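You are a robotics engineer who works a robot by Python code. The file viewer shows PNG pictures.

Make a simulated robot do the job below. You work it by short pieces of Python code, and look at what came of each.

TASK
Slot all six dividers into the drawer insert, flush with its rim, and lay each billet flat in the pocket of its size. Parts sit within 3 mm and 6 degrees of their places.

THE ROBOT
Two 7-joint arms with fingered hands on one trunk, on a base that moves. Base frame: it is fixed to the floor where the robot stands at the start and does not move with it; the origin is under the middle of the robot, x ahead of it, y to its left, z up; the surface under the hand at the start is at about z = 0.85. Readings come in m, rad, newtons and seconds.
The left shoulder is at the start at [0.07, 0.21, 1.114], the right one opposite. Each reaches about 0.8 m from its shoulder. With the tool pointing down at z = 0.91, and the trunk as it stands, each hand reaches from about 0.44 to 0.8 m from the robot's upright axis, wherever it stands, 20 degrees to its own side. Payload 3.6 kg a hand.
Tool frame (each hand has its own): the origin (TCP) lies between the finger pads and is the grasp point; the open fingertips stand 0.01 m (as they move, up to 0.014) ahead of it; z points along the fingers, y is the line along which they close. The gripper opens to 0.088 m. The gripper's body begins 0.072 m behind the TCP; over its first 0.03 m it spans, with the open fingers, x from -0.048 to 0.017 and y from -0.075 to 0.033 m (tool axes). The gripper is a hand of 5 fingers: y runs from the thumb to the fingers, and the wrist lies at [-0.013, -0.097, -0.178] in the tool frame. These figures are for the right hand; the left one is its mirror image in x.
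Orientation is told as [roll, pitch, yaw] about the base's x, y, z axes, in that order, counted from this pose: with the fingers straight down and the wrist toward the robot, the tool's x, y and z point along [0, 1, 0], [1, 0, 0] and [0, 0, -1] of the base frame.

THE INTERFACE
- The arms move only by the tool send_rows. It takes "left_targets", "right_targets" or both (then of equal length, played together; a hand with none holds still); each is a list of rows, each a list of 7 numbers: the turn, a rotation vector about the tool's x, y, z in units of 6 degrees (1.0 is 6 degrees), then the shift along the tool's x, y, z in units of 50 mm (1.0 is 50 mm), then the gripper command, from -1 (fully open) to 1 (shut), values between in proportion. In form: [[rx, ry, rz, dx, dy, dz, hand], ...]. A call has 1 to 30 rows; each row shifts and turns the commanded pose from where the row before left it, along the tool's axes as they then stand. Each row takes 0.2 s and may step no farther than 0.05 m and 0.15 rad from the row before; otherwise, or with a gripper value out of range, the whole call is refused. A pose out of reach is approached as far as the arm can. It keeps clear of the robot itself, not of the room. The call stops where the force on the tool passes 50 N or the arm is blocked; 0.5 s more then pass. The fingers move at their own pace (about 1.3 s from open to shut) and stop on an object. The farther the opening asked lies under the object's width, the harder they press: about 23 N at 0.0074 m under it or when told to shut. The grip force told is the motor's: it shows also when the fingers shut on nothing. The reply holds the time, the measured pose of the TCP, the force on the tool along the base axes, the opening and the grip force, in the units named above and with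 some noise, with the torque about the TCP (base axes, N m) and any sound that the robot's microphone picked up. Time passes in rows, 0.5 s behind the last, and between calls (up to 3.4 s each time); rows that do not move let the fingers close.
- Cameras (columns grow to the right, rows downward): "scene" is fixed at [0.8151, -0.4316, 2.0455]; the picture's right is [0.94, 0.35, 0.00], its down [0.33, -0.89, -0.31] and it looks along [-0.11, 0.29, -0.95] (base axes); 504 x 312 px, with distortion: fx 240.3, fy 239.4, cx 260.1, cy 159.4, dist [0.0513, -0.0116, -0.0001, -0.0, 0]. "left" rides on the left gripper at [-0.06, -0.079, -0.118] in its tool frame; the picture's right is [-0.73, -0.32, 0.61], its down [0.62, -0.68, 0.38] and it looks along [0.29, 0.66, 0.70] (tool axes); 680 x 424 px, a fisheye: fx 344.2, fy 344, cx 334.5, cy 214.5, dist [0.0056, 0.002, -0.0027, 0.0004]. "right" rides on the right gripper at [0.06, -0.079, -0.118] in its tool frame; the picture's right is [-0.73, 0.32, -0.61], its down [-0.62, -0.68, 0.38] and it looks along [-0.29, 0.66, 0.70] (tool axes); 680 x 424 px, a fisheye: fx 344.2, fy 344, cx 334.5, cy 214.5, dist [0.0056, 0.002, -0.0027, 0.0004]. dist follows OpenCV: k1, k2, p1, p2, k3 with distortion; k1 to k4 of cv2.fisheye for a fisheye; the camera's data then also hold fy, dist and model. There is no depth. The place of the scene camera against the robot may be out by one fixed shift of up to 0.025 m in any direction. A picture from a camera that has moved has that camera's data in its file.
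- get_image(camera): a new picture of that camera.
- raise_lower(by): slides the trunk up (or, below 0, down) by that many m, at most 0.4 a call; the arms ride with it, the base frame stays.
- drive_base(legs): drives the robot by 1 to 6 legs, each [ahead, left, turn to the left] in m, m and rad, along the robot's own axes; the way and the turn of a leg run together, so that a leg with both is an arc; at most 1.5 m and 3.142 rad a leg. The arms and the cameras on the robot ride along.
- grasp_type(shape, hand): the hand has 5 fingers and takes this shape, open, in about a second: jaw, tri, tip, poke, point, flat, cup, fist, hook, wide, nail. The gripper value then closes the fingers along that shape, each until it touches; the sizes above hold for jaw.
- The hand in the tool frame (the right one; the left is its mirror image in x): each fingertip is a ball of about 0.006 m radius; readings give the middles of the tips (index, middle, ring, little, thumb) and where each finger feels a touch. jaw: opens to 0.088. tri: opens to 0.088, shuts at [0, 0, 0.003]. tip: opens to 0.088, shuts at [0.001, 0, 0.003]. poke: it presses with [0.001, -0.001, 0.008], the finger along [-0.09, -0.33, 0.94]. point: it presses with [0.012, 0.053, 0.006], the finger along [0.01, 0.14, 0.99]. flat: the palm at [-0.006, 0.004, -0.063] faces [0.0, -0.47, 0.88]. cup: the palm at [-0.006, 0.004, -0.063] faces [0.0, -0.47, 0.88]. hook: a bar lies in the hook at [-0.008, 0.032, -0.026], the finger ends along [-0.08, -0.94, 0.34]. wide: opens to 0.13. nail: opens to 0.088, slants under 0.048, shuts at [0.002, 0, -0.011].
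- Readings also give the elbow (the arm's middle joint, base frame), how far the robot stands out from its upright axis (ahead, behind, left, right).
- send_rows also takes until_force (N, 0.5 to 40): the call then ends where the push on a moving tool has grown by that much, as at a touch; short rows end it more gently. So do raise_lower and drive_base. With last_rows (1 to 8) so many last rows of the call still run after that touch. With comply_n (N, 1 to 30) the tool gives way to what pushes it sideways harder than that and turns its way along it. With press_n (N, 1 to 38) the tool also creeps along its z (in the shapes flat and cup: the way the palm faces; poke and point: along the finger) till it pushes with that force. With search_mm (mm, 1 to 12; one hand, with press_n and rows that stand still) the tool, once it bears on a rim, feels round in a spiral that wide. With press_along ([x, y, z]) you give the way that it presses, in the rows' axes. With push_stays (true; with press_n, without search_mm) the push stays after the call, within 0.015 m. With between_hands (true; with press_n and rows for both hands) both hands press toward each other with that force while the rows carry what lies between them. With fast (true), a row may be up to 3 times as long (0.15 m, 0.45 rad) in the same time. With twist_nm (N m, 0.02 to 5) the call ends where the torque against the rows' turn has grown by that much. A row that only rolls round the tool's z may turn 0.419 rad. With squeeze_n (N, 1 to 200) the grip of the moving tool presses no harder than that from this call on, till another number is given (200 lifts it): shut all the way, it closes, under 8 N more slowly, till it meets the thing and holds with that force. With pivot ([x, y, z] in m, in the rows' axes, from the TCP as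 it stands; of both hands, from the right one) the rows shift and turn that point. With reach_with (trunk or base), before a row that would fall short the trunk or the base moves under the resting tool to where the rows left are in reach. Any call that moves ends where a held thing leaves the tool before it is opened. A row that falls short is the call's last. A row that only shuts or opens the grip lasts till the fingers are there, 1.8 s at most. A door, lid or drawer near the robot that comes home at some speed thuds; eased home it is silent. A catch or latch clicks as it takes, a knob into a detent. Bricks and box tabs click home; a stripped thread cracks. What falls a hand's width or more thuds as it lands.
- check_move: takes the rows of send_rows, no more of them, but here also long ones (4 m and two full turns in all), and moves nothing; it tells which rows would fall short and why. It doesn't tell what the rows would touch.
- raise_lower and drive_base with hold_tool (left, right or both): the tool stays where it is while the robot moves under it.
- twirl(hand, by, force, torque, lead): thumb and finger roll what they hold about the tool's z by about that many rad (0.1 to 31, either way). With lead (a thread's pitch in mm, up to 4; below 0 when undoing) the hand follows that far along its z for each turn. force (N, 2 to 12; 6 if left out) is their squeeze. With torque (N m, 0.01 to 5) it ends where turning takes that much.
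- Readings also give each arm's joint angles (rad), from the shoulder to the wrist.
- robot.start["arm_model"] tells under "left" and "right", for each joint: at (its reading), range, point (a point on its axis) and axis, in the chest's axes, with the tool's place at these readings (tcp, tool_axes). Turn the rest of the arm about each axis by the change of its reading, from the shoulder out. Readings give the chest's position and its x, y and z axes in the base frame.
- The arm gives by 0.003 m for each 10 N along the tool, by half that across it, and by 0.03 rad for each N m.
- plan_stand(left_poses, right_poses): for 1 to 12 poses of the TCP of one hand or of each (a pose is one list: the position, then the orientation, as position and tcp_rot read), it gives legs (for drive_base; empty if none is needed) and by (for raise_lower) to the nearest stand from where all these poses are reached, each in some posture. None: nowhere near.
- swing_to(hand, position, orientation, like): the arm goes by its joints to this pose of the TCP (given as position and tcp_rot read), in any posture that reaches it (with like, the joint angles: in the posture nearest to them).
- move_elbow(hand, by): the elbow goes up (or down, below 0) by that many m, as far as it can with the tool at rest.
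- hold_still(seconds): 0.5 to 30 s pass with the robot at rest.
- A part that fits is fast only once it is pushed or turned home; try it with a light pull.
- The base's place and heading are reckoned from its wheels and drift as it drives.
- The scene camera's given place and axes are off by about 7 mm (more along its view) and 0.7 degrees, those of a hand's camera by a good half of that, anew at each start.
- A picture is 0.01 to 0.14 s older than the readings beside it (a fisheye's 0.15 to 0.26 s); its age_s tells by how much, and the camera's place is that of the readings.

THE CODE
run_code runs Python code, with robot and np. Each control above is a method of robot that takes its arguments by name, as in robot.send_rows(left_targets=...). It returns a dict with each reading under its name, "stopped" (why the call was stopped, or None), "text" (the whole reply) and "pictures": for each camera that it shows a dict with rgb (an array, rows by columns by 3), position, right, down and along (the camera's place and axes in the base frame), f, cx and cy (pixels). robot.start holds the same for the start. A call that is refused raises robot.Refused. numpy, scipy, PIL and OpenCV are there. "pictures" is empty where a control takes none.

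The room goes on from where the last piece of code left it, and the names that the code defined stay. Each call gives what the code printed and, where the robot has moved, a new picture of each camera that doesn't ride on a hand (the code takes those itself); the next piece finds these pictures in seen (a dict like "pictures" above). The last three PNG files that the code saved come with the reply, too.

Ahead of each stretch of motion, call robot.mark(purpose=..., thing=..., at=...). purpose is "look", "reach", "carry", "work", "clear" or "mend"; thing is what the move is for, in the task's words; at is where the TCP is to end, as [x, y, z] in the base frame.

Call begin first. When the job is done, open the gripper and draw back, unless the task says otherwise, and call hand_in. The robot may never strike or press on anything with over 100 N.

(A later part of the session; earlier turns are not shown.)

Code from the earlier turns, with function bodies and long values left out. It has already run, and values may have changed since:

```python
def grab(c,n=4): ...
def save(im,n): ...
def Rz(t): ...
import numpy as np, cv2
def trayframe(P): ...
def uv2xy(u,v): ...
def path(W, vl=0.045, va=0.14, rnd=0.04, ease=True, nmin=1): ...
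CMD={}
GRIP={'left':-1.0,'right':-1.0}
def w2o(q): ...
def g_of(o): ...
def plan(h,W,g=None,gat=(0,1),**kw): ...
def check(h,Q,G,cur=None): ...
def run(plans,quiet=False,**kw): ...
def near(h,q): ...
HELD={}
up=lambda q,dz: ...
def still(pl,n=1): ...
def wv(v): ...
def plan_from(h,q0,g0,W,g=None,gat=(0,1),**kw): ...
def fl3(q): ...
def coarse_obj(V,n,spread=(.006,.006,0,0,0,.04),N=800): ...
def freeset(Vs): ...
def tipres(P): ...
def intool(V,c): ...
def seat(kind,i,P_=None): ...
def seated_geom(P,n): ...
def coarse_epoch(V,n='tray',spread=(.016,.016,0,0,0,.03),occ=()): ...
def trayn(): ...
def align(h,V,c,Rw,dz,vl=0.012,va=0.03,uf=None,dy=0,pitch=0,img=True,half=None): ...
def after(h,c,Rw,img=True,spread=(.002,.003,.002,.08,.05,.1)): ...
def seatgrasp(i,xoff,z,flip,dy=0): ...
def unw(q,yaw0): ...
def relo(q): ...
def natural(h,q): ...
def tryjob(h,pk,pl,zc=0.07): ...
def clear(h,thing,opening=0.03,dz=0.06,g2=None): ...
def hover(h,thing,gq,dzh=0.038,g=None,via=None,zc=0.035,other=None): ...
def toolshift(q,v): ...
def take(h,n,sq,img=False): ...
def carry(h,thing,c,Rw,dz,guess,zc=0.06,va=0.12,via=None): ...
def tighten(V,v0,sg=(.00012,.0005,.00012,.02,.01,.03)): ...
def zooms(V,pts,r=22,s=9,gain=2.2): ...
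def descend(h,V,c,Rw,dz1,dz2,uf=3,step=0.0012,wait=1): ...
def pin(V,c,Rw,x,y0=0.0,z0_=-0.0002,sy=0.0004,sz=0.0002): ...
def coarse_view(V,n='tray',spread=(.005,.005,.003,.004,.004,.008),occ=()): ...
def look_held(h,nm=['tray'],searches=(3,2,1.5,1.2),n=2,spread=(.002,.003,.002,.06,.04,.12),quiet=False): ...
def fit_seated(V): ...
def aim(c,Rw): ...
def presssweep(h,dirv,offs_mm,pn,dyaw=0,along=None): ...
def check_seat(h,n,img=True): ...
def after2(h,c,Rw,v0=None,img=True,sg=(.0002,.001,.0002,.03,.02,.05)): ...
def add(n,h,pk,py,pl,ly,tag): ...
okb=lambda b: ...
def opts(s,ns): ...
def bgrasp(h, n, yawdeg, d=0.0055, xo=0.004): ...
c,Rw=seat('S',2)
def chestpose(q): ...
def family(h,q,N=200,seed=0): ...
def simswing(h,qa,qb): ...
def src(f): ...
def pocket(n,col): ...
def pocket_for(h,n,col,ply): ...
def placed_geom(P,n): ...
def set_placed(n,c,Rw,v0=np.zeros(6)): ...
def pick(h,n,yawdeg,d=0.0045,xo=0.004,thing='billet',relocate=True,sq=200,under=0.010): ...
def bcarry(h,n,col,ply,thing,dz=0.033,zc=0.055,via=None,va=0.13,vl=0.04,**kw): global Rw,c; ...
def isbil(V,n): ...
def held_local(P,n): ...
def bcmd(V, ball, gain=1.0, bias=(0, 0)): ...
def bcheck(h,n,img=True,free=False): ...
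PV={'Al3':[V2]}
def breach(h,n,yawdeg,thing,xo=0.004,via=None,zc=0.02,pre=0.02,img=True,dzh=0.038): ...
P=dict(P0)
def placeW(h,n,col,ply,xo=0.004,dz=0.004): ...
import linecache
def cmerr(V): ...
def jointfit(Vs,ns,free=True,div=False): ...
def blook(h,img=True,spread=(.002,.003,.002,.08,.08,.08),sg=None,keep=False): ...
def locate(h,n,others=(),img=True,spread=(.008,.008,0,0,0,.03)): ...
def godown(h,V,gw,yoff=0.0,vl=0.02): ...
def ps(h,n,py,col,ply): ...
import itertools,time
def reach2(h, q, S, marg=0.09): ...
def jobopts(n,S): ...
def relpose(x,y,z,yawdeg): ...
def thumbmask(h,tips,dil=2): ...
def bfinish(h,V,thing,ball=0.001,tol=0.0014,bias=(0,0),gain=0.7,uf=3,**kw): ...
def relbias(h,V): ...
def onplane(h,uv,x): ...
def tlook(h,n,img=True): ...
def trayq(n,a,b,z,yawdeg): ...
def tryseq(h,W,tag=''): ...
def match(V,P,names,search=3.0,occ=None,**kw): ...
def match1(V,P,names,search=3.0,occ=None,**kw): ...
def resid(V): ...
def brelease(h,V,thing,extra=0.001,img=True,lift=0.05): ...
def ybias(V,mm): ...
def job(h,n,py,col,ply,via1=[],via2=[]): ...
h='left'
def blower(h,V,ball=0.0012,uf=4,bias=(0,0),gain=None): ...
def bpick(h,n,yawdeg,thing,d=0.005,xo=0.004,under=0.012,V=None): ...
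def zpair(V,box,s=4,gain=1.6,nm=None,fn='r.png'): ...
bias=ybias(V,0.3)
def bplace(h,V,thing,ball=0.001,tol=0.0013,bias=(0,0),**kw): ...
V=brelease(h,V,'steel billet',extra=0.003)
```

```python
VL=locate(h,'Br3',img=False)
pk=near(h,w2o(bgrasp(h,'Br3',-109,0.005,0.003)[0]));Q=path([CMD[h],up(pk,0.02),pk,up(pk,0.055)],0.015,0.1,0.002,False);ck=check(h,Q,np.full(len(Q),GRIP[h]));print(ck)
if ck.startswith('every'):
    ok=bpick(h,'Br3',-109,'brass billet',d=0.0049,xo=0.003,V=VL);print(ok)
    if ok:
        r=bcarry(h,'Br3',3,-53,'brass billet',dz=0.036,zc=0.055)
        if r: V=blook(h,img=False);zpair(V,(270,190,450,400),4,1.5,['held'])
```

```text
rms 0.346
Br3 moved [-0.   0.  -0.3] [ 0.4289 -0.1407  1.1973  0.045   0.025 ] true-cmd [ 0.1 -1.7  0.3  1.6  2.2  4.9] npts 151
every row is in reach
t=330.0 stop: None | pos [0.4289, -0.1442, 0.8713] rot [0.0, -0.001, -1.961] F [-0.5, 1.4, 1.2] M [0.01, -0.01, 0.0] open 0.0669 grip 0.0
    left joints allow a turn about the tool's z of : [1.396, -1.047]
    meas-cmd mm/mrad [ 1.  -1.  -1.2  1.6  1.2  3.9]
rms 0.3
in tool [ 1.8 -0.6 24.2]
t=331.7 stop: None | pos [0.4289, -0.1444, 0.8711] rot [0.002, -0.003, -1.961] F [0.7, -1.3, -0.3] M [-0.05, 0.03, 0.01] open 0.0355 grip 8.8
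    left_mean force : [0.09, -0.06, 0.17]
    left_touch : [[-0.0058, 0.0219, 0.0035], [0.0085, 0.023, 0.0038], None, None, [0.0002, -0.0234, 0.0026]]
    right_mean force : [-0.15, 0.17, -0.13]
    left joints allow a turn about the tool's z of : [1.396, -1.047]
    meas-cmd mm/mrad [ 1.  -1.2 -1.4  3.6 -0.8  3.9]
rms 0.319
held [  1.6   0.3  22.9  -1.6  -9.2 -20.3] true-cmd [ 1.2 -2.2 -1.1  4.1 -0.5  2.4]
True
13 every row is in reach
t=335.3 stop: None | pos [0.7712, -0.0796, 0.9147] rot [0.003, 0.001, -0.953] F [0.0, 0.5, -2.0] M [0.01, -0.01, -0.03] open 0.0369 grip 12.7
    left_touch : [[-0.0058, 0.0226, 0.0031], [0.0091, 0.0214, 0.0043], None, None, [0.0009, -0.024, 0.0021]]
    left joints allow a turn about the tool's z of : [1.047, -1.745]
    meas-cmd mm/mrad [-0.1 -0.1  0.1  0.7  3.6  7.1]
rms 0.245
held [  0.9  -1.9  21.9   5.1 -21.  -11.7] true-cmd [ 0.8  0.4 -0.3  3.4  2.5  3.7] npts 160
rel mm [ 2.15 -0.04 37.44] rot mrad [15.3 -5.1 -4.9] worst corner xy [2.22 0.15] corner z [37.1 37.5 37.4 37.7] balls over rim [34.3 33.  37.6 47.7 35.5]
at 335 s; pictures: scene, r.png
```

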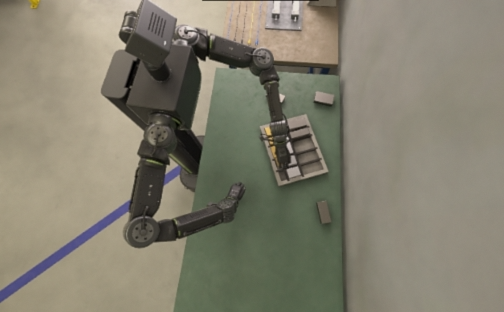

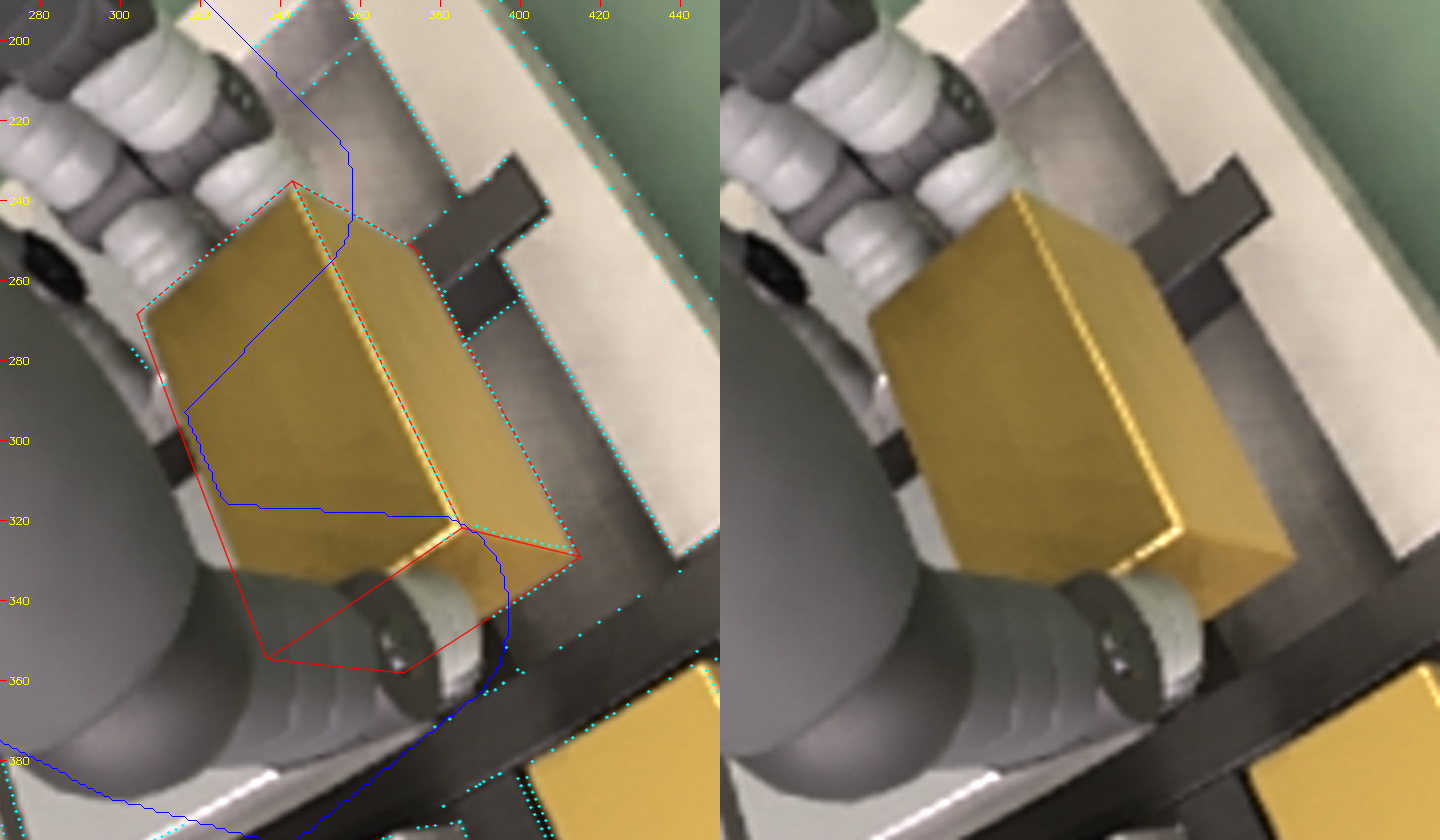

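```python
bias=ybias(V,0.6)+(Rw.T@trayframe(P)[1][:,1])[:2]*(-0.0003)
V=bplace(h,V,'brass billet',ball=0.0010,bias=bias,extra=0.002)
if h not in HELD: jointfit([V],['Br3','Br5','Al2','Al3'],free=False)
```

```text
t=337.1 stop: None | pos [0.772, -0.0821, 0.8845] rot [0.003, 0.003, -0.954] F [-0.2, -0.4, -2.0] M [0.02, 0.0, 0.03] open 0.0368 grip 12.2
    left_touch : [[-0.0045, 0.0218, 0.0032], [0.0087, 0.0206, 0.004], None, None, [0.0, -0.024, 0.0025]]
    left joints allow a turn about the tool's z of : [0.873, -1.745]
    meas-cmd mm/mrad [-0.3 -0.5  1.9  0.7  5.6  1.9]
rms 0.32
held [  0.6  -1.7  22.    3.8 -21.9 -23.4] true-cmd [ 0.4 -0.7  2.5  2.2  3.  -1.4] npts 104
rel mm [-1.03  1.57  8.14] rot mrad [17.4 -4.4  5.8] worst corner xy [1.1  1.71] corner z [7.8 8.3 8.  8.5] balls over rim [ 5.1  3.8  8.3 18.5  6.3]
NOT released [-0.4647  1.1246]
at 337 s; pictures: scene, r.png
```

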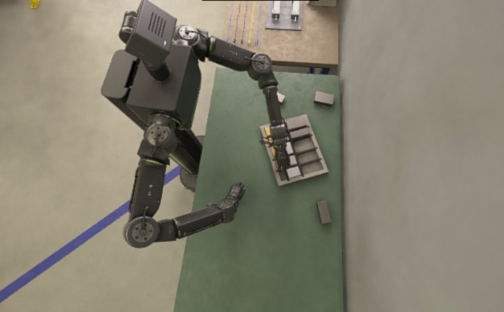

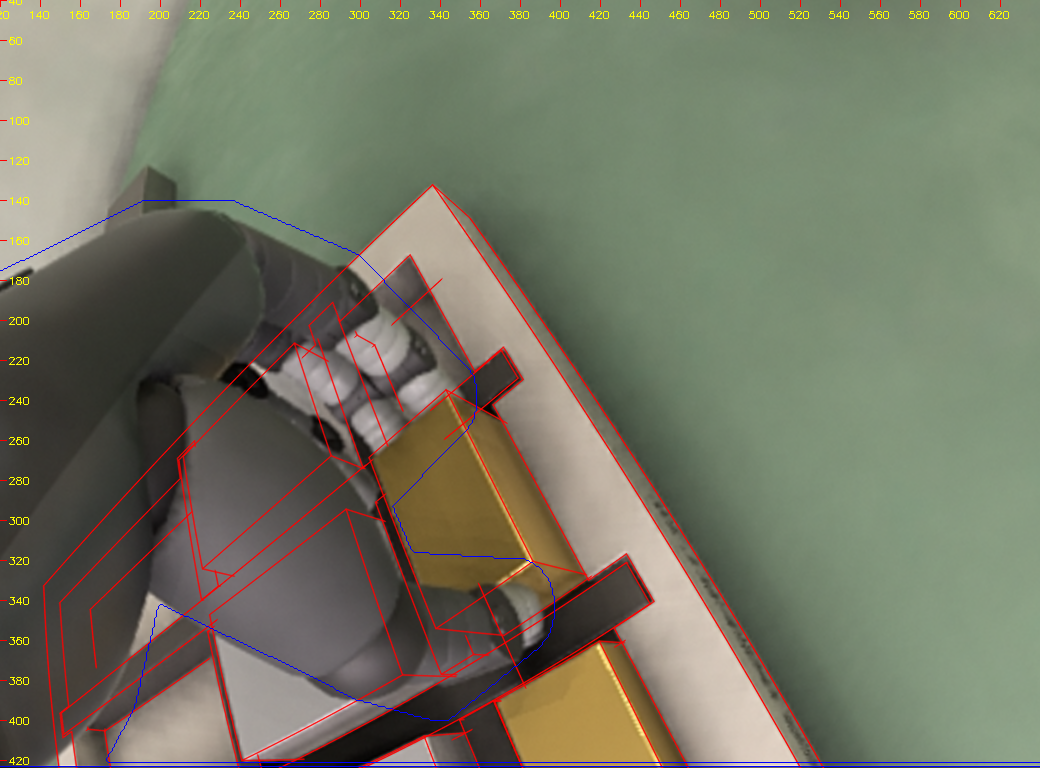

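```python
HELD[h]['v']=np.array([0.9,-1.9,21.9,5.1,-21,-14])/1000;P[V['hold']]=HELD[h]['v'].copy();print(cmerr(V)*1000,bias*1000)
def bfinish(h,V,thing,ball=0.001,tol=0.0013,bias=(0,0),gain=0.8,uf=3,**kw):
    tg=bcmd(V,ball,gain,bias=bias);r=run({h:still(plan(h,[tg],vl=0.002,va=0.02,nmin=2),2)},until_force=uf)
    V=blook(h,keep=True,img=False,sg=[.0001,.0003,.0001,.004,.004,.008]);e=cmerr(V)-bias
    if np.linalg.norm(e)>tol or abs(V['rel'][1][2])>0.03 or V['rel'][0][2]>0.0075: print('NOT released',e*1000);return V
    return brelease(h,V,thing,**kw)
V=bfinish(h,V,'brass billet',ball=0.0014,bias=bias,extra=0.002)
if h not in HELD: jointfit([V],['Br3','Br5','Al2','Al3'],free=False)
```

```text
[-0.9062  1.1352] [-0.5999  0.31  ]
t=338.3 stop: None | pos [0.7729, -0.0813, 0.8818] rot [-0.001, -0.005, -0.946] F [1.1, 0.1, -1.6] M [0.04, -0.01, 0.02] open 0.0368 grip 12.5
    left_mean force : [-0.27, -0.03, -1.93]
    left_touch : [[-0.0063, 0.0225, 0.0031], [0.0083, 0.0221, 0.0048], None, None, [0.0009, -0.0244, 0.0018]]
    right_mean force : [-0.17, 0.26, -0.32]
    left joints allow a turn about the tool's z of : [0.873, -1.745]
    meas-cmd mm/mrad [ 0.2 -0.3  1.6 -3.3 -2.4  7.1]
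rms 0.328
held [  0.7  -1.8  22.    4.8 -17.1 -22.7] true-cmd [ 0.3 -1.4  0.8  0.3 -4.4  4.6] npts 97
rel mm [-1.38  1.41  4.01] rot mrad [14.6  2.1 13.9] worst corner xy [1.56 1.73] corner z [3.9 4.2 3.8 4.2] balls over rim [ 1.2 -0.2  4.3 14.4  2. ]
t=341.0 stop: None | pos [0.7729, -0.0815, 0.9298] rot [0.0, -0.007, -0.945] F [-0.3, 0.6, 0.6] M [0.0, -0.02, 0.0] open 0.0468 grip 0.0
    left joints allow a turn about the tool's z of : [1.047, -1.745]
    meas-cmd mm/mrad [ 0.2 -0.5 -0.4 -2.3 -4.4  8.1]
rms 0.306
rms 0.267
sBr3 [ 0.6  0.4  0.   1.   0.1 16.5] npts 99 tips [[-0.0058, 0.0289, 0.0034], [0.0087, 0.0303, 0.0048], [0.0222, 0.029, 0.0003], [0.0357, 0.0322, -0.0099], [0.0, -0.0308, 0.0023]]
a,b [-0.6 -0.4  0. ]
rms 0.22
sBr3 [ 0.7  0.3  0.1  1.1  0.4 15.8] [100]
sBr5 [ -0.2  -1.7  -0.1  -0.5   0.1 -12.8] [58]
sAl2 [ 0.1 -0.5  0.2 -0.   0.3 -4.9] [54]
sAl3 [ 0.5 -0.9  0.   0.   0.  -2.6] [16]
at 341 s; pictures: scene, l.png
```

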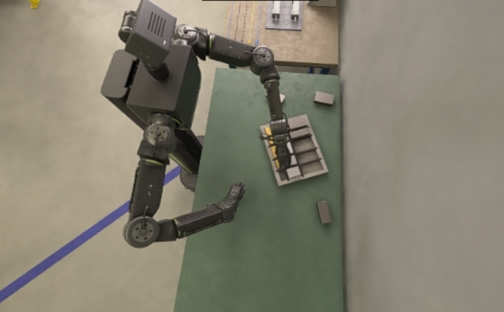

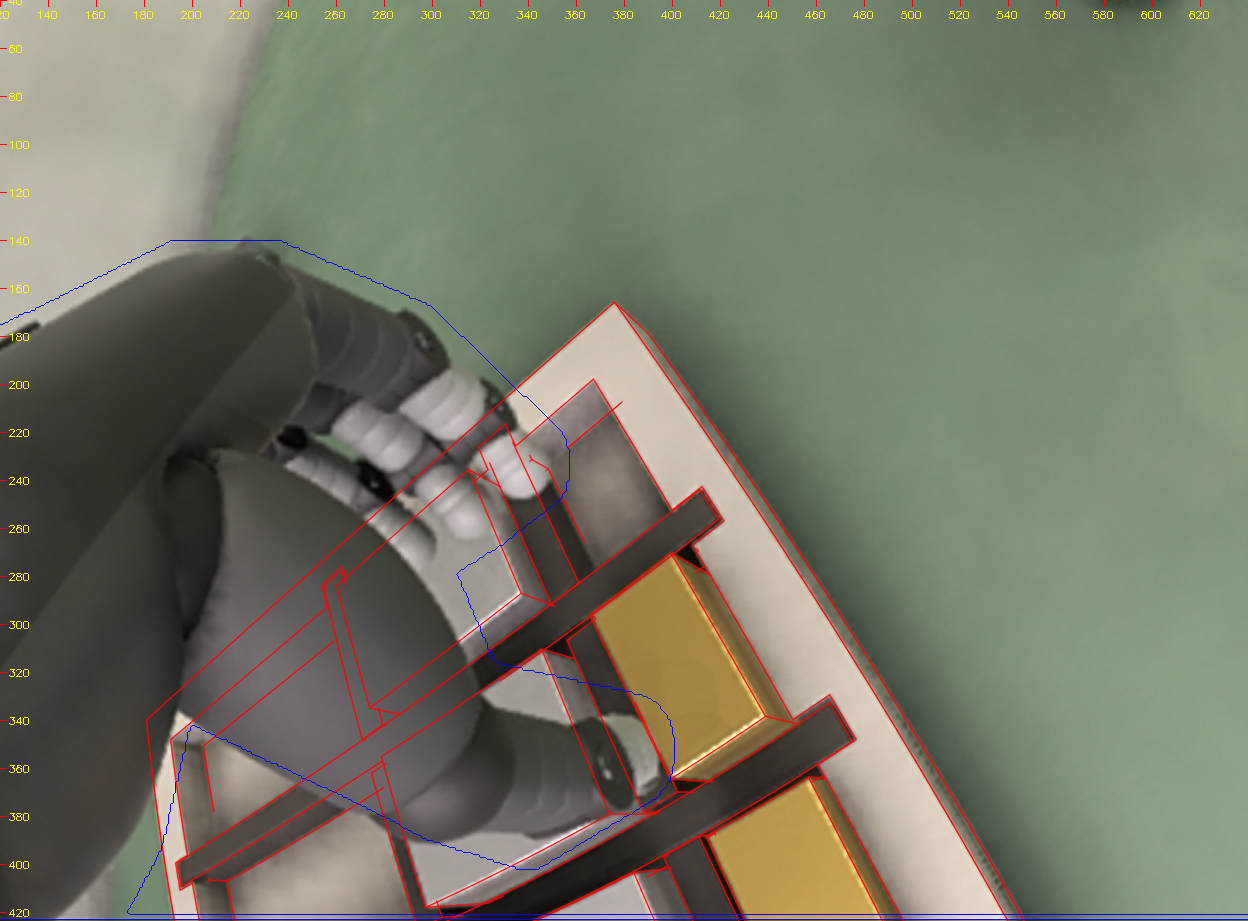

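```python
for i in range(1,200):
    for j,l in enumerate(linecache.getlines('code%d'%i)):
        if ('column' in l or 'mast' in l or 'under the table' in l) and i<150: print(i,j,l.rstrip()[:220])
U_,V_,H_,D_=np.meshgrid([0.26,0.28,0.30,0.32],np.arange(-0.32,-0.05,0.04),np.arange(-15,31,7.5),[-0.06,0,0.06,0.14],indexing='ij')
S=np.c_[U_.ravel(),V_.ravel(),H_.ravel(),D_.ravel()]
def jm(h,n,py,col,ly,S,marg=0.09):
    g=bgrasp(h,n,py)[0];p=placeW(h,n,col,ly)
    return reach2(h,g,S,marg)&reach2(h,up(g,0.055),S,marg),reach2(h,p,S,marg)&reach2(h,up(p,0.05),S,marg)
t0=time.time();RES={}
for key in [('left','St3',-83,2,-53),('left','St3',97,2,-53),('left','St2',-98,3,-53),('right','St5',29,4,-53),('left','St5',29,4,-53),('right','St5',29,4,127)]:
    a,b=jm(*key,S);RES[key]=(a,b);print(key,a.sum(),b.sum(),(a&b).sum())
print(time.time()-t0)
ok3=np.logical_and(*RES[('left','St3',-83,2,-53)]);ok2=np.logical_and(*RES[('left','St2',-98,3,-53)])
print(S[ok3&ok2].tolist())
for key in list(RES)[3:]: print(key,S[np.logical_and(*RES[key])].tolist()[:60])
```

```text
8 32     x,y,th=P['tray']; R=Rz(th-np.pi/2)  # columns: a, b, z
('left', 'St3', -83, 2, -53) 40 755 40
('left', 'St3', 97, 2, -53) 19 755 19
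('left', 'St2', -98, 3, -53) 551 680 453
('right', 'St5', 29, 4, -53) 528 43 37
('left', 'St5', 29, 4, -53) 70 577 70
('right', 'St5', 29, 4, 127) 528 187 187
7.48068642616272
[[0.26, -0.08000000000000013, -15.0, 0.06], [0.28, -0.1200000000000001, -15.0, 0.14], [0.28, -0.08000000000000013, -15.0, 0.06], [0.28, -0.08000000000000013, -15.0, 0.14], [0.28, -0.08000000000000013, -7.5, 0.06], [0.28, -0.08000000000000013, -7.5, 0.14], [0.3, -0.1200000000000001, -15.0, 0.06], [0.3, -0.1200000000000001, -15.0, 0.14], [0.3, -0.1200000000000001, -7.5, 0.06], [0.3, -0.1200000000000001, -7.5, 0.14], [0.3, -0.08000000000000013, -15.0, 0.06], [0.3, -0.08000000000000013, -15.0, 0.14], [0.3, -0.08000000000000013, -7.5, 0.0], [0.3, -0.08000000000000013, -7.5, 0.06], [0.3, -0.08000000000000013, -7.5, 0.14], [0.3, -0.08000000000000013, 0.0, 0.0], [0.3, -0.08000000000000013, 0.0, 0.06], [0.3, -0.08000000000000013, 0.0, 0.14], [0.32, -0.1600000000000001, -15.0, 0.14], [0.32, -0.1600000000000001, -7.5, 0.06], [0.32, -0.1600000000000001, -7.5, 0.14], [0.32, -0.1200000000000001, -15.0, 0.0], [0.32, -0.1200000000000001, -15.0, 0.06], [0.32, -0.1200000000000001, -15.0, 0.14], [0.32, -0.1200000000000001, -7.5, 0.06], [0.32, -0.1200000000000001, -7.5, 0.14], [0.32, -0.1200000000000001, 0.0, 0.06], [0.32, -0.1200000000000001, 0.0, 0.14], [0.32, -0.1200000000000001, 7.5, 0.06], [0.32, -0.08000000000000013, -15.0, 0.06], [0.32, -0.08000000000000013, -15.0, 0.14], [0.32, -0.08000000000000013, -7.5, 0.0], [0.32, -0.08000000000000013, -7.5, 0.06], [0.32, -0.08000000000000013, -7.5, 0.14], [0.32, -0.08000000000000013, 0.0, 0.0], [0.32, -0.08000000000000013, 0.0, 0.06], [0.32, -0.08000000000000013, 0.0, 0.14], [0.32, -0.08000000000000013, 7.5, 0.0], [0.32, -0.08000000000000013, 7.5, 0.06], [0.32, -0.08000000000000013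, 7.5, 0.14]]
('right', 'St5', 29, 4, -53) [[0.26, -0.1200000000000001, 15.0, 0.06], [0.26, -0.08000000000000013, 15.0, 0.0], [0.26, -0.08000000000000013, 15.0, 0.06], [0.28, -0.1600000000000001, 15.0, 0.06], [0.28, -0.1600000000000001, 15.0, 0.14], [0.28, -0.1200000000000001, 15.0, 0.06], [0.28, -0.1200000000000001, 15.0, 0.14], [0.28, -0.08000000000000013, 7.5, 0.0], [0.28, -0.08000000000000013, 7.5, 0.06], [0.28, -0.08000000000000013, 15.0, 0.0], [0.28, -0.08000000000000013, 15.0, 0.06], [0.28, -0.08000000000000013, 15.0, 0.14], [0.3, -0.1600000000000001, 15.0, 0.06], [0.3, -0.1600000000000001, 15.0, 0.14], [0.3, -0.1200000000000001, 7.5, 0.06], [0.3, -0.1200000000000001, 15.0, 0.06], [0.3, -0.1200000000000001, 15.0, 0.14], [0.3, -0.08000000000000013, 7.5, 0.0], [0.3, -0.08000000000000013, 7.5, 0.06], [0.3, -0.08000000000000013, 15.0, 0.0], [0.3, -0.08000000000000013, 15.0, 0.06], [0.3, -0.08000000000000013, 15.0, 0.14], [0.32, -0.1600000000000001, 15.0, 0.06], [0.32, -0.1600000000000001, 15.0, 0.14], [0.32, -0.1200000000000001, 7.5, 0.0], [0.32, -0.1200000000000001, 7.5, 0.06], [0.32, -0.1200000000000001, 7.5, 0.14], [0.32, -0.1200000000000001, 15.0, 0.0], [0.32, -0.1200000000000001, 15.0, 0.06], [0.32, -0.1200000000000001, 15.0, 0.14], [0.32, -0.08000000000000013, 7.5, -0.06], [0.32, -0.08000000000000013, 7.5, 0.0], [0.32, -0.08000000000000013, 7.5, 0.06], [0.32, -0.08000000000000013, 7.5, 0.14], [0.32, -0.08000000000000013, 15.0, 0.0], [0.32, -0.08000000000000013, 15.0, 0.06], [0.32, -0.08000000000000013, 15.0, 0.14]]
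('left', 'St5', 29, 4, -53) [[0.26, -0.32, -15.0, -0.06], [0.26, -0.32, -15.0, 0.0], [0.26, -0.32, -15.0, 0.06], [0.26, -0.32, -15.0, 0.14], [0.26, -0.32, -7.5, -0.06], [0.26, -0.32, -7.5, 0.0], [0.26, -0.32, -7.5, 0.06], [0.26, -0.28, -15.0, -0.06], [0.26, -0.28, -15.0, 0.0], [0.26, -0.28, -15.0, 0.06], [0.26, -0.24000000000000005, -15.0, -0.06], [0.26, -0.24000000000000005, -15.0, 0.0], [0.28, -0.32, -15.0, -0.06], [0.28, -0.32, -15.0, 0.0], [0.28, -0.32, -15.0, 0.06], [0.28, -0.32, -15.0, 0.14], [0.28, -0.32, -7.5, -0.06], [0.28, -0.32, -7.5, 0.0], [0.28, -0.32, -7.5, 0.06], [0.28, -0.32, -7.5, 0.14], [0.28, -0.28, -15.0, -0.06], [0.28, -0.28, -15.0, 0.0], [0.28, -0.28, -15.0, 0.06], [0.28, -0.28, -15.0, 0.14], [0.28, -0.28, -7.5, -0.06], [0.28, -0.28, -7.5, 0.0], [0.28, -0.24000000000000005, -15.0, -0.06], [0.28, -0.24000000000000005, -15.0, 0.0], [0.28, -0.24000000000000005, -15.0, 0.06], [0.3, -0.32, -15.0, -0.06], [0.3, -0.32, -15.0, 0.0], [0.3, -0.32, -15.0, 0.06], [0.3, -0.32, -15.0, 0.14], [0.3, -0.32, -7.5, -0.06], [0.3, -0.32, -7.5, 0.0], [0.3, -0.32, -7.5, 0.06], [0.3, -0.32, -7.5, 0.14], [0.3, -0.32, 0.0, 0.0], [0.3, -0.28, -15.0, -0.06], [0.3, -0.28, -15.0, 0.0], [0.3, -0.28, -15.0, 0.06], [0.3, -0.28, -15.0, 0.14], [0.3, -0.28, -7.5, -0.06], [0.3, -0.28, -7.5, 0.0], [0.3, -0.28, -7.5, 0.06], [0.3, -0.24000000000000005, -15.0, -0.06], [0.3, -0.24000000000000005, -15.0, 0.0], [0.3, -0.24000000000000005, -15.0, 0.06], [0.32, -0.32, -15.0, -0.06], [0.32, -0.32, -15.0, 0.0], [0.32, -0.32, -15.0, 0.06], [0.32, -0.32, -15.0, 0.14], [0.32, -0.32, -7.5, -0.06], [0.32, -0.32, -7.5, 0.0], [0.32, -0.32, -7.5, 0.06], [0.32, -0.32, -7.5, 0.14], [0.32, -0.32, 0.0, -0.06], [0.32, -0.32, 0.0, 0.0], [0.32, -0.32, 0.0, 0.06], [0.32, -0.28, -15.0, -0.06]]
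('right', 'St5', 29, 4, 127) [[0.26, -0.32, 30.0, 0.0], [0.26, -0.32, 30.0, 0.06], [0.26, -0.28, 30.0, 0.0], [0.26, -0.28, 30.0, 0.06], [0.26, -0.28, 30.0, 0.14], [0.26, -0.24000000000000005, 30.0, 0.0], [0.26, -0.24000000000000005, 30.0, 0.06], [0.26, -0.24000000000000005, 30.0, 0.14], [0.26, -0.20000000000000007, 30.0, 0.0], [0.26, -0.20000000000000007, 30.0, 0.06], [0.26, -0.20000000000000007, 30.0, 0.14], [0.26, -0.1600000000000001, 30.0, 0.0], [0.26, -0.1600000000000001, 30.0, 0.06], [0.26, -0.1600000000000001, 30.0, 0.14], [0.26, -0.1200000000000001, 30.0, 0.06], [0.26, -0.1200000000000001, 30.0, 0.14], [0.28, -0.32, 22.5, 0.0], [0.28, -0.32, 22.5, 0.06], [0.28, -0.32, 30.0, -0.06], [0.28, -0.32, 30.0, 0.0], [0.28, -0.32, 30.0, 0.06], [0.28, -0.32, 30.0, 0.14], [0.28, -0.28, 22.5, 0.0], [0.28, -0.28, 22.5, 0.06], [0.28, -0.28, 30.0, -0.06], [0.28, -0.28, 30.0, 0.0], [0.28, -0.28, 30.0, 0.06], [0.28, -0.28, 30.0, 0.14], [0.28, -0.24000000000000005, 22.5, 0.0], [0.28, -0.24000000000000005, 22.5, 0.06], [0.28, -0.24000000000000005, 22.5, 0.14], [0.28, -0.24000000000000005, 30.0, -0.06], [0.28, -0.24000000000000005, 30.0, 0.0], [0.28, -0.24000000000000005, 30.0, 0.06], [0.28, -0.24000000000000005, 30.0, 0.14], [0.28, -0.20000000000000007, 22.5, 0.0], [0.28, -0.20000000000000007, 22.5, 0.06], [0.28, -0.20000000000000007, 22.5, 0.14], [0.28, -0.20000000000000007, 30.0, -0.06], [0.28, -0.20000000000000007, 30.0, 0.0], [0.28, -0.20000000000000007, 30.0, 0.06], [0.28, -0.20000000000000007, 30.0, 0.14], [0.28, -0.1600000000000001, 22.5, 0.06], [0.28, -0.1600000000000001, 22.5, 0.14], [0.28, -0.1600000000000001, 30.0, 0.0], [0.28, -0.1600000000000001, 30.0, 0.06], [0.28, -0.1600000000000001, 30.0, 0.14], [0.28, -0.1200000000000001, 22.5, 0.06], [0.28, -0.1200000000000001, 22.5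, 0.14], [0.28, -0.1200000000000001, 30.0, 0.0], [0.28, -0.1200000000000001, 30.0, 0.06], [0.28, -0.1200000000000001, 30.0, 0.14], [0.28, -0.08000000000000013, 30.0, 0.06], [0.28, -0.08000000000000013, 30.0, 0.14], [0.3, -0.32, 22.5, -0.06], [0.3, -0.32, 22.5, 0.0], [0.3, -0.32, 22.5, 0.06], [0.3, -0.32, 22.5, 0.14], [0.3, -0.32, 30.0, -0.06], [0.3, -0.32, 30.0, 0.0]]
at 341 s; pictures: none, as the robot has not moved
```

```python
U_,V_,H_,D_=np.meshgrid([0.29,0.30,0.31,0.32],[-0.14,-0.12,-0.10,-0.08],np.arange(-2.5,13,2.5),[0.04,0.09,0.14],indexing='ij')
S=np.c_[U_.ravel(),V_.ravel(),H_.ravel(),D_.ravel()]
for marg in (0.09,0.16):
    m=np.ones(len(S),bool)
    for key in [('left','St3',-83,2,-53),('left','St2',-98,3,-53),('right','St5',29,4,-53)]:
        a,b=jm(*key,S,marg);m&=a&b;print(key,a.sum(),b.sum())
    print(marg,S[m].round(3).tolist())
p=grab('right',2);save(np.clip(cv2.resize(p['rgb'],None,fx=1.8,fy=1.8)*1.4,0,255).astype(np.uint8),'r.png')
p=grab('scene',6);save(np.clip(cv2.resize(p['rgb'][0:260,80:360],None,fx=4,fy=4,interpolation=cv2.INTER_CUBIC)*1.5,0,255).astype(np.uint8),'s.png')
```

```text
('left', 'St3', -83, 2, -53) 112 336
('left', 'St2', -98, 3, -53) 336 336
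('right', 'St5', 29, 4, -53) 253 146
0.09 [[0.3, -0.08, 5.0, 0.04], [0.3, -0.08, 5.0, 0.09], [0.31, -0.1, 5.0, 0.04], [0.31, -0.1, 5.0, 0.09], [0.31, -0.08, 2.5, 0.04], [0.31, -0.08, 2.5, 0.09], [0.31, -0.08, 5.0, 0.04], [0.31, -0.08, 5.0, 0.09], [0.31, -0.08, 7.5, 0.04], [0.31, -0.08, 7.5, 0.09], [0.32, -0.12, 7.5, 0.09], [0.32, -0.1, 5.0, 0.04], [0.32, -0.1, 5.0, 0.09], [0.32, -0.1, 5.0, 0.14], [0.32, -0.1, 7.5, 0.04], [0.32, -0.1, 7.5, 0.09], [0.32, -0.1, 10.0, 0.09], [0.32, -0.08, 2.5, 0.04], [0.32, -0.08, 2.5, 0.09], [0.32, -0.08, 5.0, 0.04], [0.32, -0.08, 5.0, 0.09], [0.32, -0.08, 5.0, 0.14], [0.32, -0.08, 7.5, 0.04], [0.32, -0.08, 7.5, 0.09], [0.32, -0.08, 7.5, 0.14], [0.32, -0.08, 10.0, 0.04], [0.32, -0.08, 10.0, 0.09]]
('left', 'St3', -83, 2, -53) 47 336
('left', 'St2', -98, 3, -53) 330 336
('right', 'St5', 29, 4, -53) 253 16
0.16 [[0.32, -0.08, 5.0, 0.14]]
at 341 s; pictures: r.png, s.png
```

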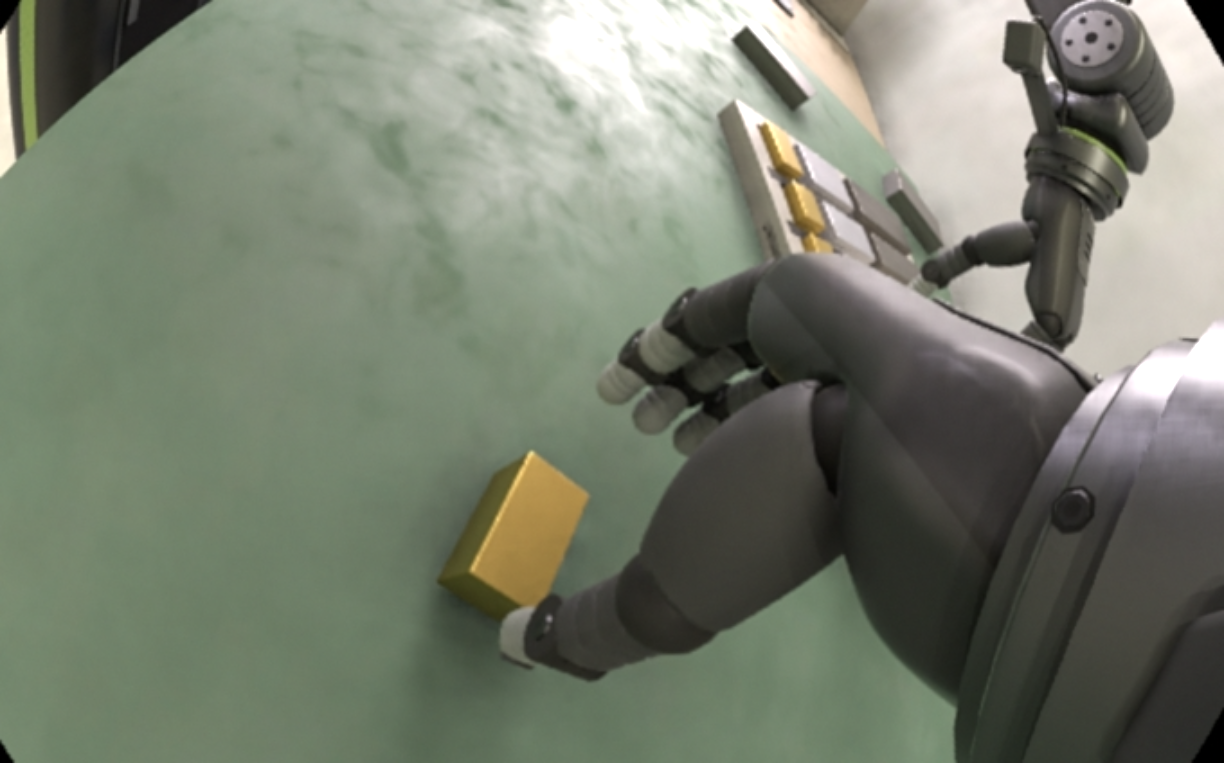

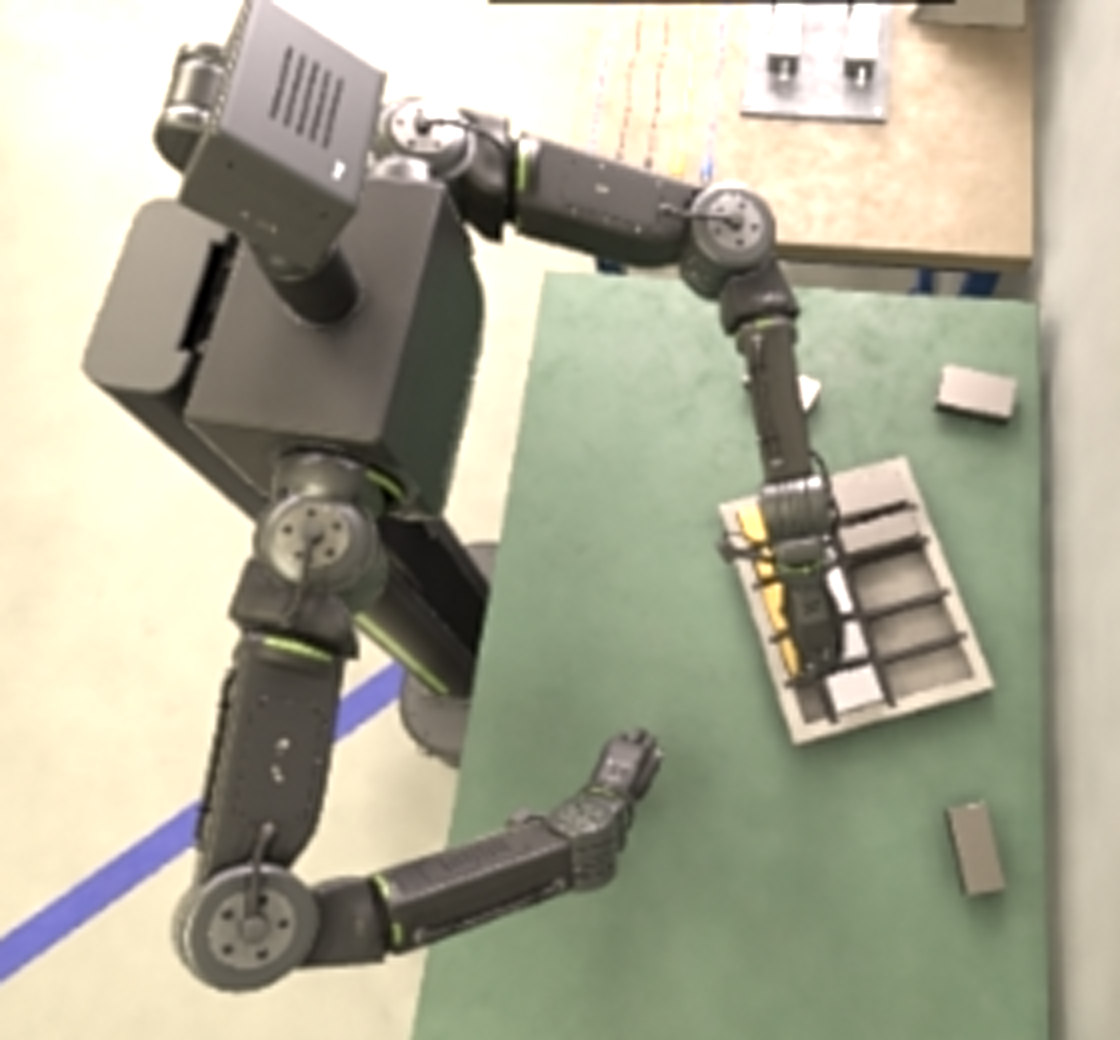

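```python
SC_=(0.32,-0.095,5.0)
def atstand(q,s):
    # odometry pose now that rides onto world pose q when the base is at stand s
    X=uv2xy(s[0],s[1]);hd=np.radians(s[2]);p=Rz(-hd)[:2,:2]@(q[:2]-X);return relpose(p[0],p[1],q[2],np.degrees(q[5]-hd))
h='left';g3,w3=bgrasp(h,'St3',-83,0.0058,0.003);tg=natural(h,atstand(up(g3,0.058),SC_));print(relo(tg))
pr=still(plan(h,[tg],g_of(0.08),(0,0.7)));ck=check(h,*pr);print(ck)
if ck.startswith('every'):
    robot.mark(purpose='reach',thing='steel billet',at=fl3(w2o(g3)));r=run({h:pr});print(r['left_joint angles'],r['left_elbow'])
h='right';VR=locate(h,'Br4')
```

```text
[np.float64(0.567), np.float64(0.336), -88]
every row is in reach
t=344.9 stop: None | pos [0.7263, 0.3966, 0.9309] rot [-0.002, -0.003, -1.31] F [0.0, 0.0, -0.2] M [0.02, -0.04, 0.03] open 0.0808 grip 0.1
    left joints allow a turn about the tool's z of : [0.175, -1.047]
    meas-cmd mm/mrad [-2.4 -0.1  0.6 -2.  -3.   3.7]
[1.22, 0.812, -1.421, 0.841, 2.131, -1.344, -1.67] [0.4414, 0.4077, 1.1816]
rms 0.281
Br4 moved [ 1.1 -0.2  0.6] [ 0.635  -0.2904 -1.4884  0.045   0.025 ] true-cmd [ 1.4 -1.2  1.7 -3.7  1.5  0.2] npts 135
at 345 s; pictures: scene, r.png
```

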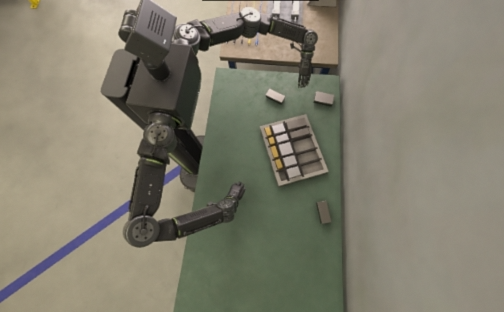

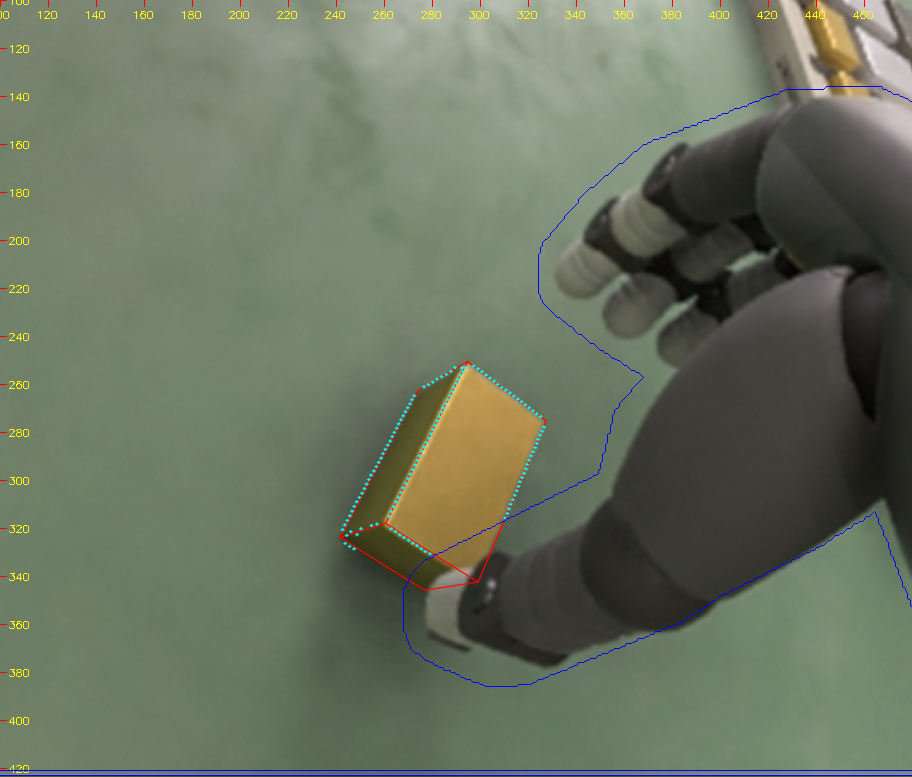

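```python
ok=bpick(h,'Br4',95,'brass billet',d=0.0049,xo=0.0015,under=0.013,V=VR);print(ok)
if ok:
    r=bcarry(h,'Br4',4,-53,'brass billet',dz=0.036,zc=0.055,va=0.14)
    if r: V=blook(h);print(r['right_joint angles'])
```

```text
t=346.1 stop: None | pos [0.6321, -0.296, 0.8726] rot [0.001, -0.004, 1.638] F [-0.8, 0.0, 0.5] M [-0.01, -0.04, -0.01] open 0.0643 grip 0.0
    right joints allow a turn about the tool's z of : [0.349, -2.793]
    meas-cmd mm/mrad [ 0.4  1.3  0.8 -2.7 -2.5  0.8]
rms 0.269
in tool [ 0.  -1.8 22.8]
t=347.6 stop: None | pos [0.632, -0.2962, 0.8724] rot [0.001, -0.004, 1.638] F [-0.3, 0.4, 0.2] M [0.03, -0.02, 0.0] open 0.0348 grip 15.4
    left_mean force : [-0.16, -0.01, 0.03]
    right_mean force : [-0.06, -0.27, -0.13]
    right_touch : [[0.0042, 0.0235, 0.003], [-0.0097, 0.0219, 0.0031], None, None, [0.0004, -0.0219, 0.0021]]
    right joints allow a turn about the tool's z of : [0.349, -2.793]
    meas-cmd mm/mrad [ 0.3  1.1  0.6 -2.7 -2.5  0.8]
rms 0.202
held [ 0.1  0.3 21.9  3.9  8.  21.2] true-cmd [ 0.7 -1.5 -0.1 -4.8 -2.4  3.7]
True
22 every row is in reach
t=352.9 stop: None | pos [0.8081, -0.125, 0.9156] rot [0.003, -0.006, -0.917] F [0.4, -0.2, -2.7] M [-0.04, 0.01, 0.0] open 0.0361 grip 13.6
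    right_touch : [[0.005, 0.0215, 0.0022], [-0.0091, 0.0224, 0.0036], None, None, [-0.0003, -0.0231, 0.0026]]
    right joints allow a turn about the tool's z of : [0.873, -1.745]
    meas-cmd mm/mrad [-0.6  2.6  2.2  7.  -0.7  1.5]
rms 0.355
held [ 0.4 -1.1 22.6  3.  -5.8  3.8] true-cmd [-0.5  1.9  1.6  6.1  1.  -0.5] npts 161
rel mm [ 3.26 -1.22 37.42] rot mrad [ 3.7  1.4 17. ] worst corner xy [3.47 1.61] corner z [37.4 37.5 37.3 37.4] balls over rim [35.3 35.5 37.8 48.  35.6]
[1.703, 0.394, -2.302, 1.665, 1.185, -1.391, 2.545]
at 353 s; pictures: scene, r.png
```

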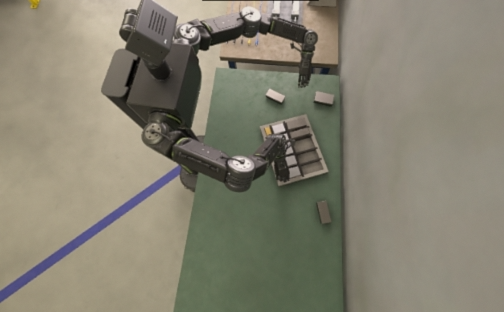

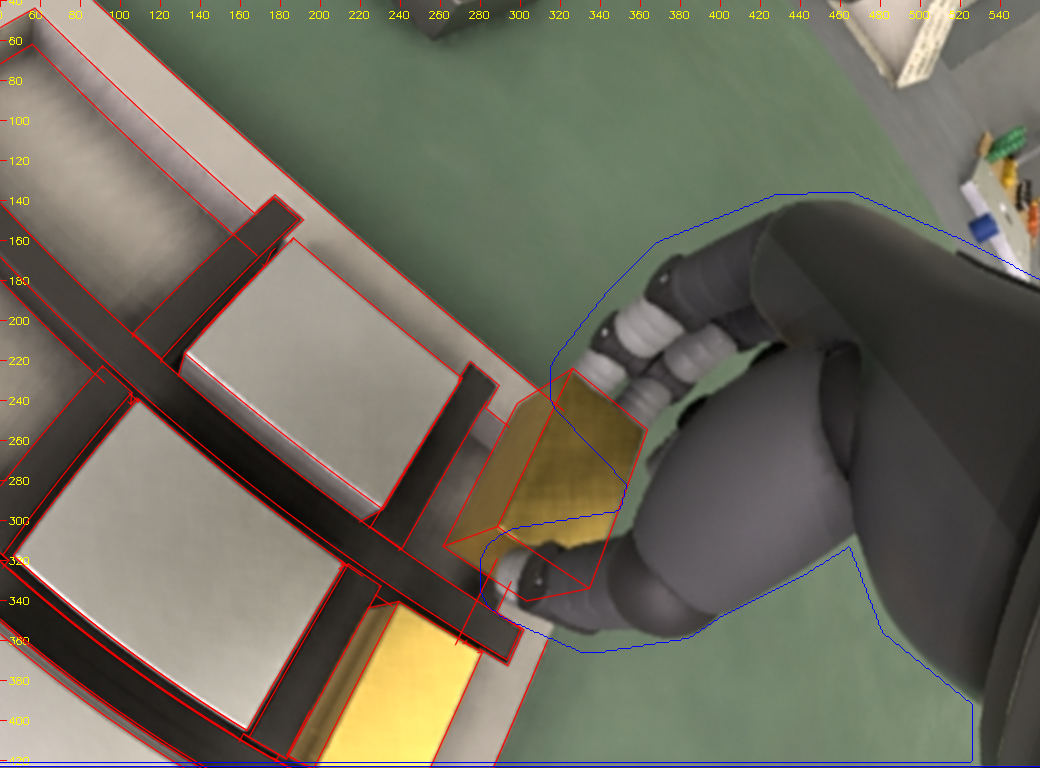

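```python
jointfit([V],['Al4','Al2','Br3'],free=False,div=False);V=blook(h,img=False)
bias=ybias(V,0.6)
r=blower(h,V,0.001,bias=bias,gain=0.75);V=blook(h,keep=True);e=cmerr(V)-bias;print(e*1000)
if not r['stopped'] and np.linalg.norm(e)<0.0011 and V['rel'][0][2]<0.007:
    V=brelease(h,V,'brass billet',extra=0.001);jointfit([V],['Br4','Br3','Al4','Al2'],free=False)
```

```text
rms 0.234
sAl4 [-1.3  0.1  0.1 -0.2 -0.2  6.1] [142]
sAl2 [ 0.6 -0.6  0.3  0.8  0.9 -7.1] [178]
sBr3 [ 0.8  0.2 -0.  -0.6  0.3 19.7] [103]
rms 0.243
held [ 0.4 -1.1 22.6  3.9 -5.2  4. ] true-cmd [-0.8  1.7  1.2  8.8 -3.6  0.9] npts 161
rel mm [ 3.27 -0.96 37.  ] rot mrad [ 0.3  5.  18.1] worst corner xy [3.5  1.37] corner z [37.1 37.1 36.9 36.9] balls over rim [35.  35.2 37.4 47.6 35. ]
t=355.1 stop: None | pos [0.8096, -0.1275, 0.8818] rot [0.0, -0.007, -0.932] F [-0.3, -0.5, -1.9] M [0.0, 0.0, -0.03] open 0.0361 grip 13.0
    right_touch : [[0.0044, 0.0219, 0.003], [-0.0089, 0.0217, 0.0028], None, None, [0.0002, -0.0228, 0.003]]
    right joints allow a turn about the tool's z of : [0.873, -1.745]
    meas-cmd mm/mrad [-0.3  2.8  2.5  4.  -1.7  0.1]
rms 0.253
held [ 0.5 -1.1 22.6  4.1 -6.6  4. ] true-cmd [-0.4  1.4  1.5  5.2 -2.9 -1.8] npts 109
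rel mm [-0.2  -0.36  3.26] rot mrad [5.3 4.1 1.8] worst corner xy [0.22 0.41] corner z [3.3 3.4 3.1 3.2] balls over rim [ 1.3  1.5  3.8 14.   1.4]
[ 0.4324 -0.3929]
t=357.7 stop: None | pos [0.8101, -0.1278, 0.9318] rot [0.0, -0.007, -0.932] F [0.5, 0.6, -0.4] M [-0.01, 0.01, 0.03] open 0.0459 grip 0.1
    right joints allow a turn about the tool's z of : [0.873, -1.745]
    meas-cmd mm/mrad [ 0.2  2.5  2.5  4.  -1.7  0.1]
rms 0.271
rms 0.253
sBr4 [-0.4 -0.2 -0.  -0.2 -0.4  0.8] npts 87 tips [[0.0049, 0.0297, 0.0044], [-0.0088, 0.0283, 0.003], [-0.0227, 0.0299, -0.0001], [-0.0364, 0.0308, -0.0094], [0.0, -0.03, 0.0031]]
a,b [ 0.4  0.2 -0. ]
rms 0.231
sBr4 [-0.4 -0.1 -0.  -0.2 -0.4  1.4] [87]
sBr3 [ 0.9  0.3 -0.  -0.4  0.3 21.2] [87]
sAl4 [-1.4  0.1  0.1 -0.1 -0.1  5.9] [155]
sAl2 [ 0.6 -0.7  0.5  1.1  0.5 -7.3] [150]
at 358 s; pictures: scene, r.png, l.png
```

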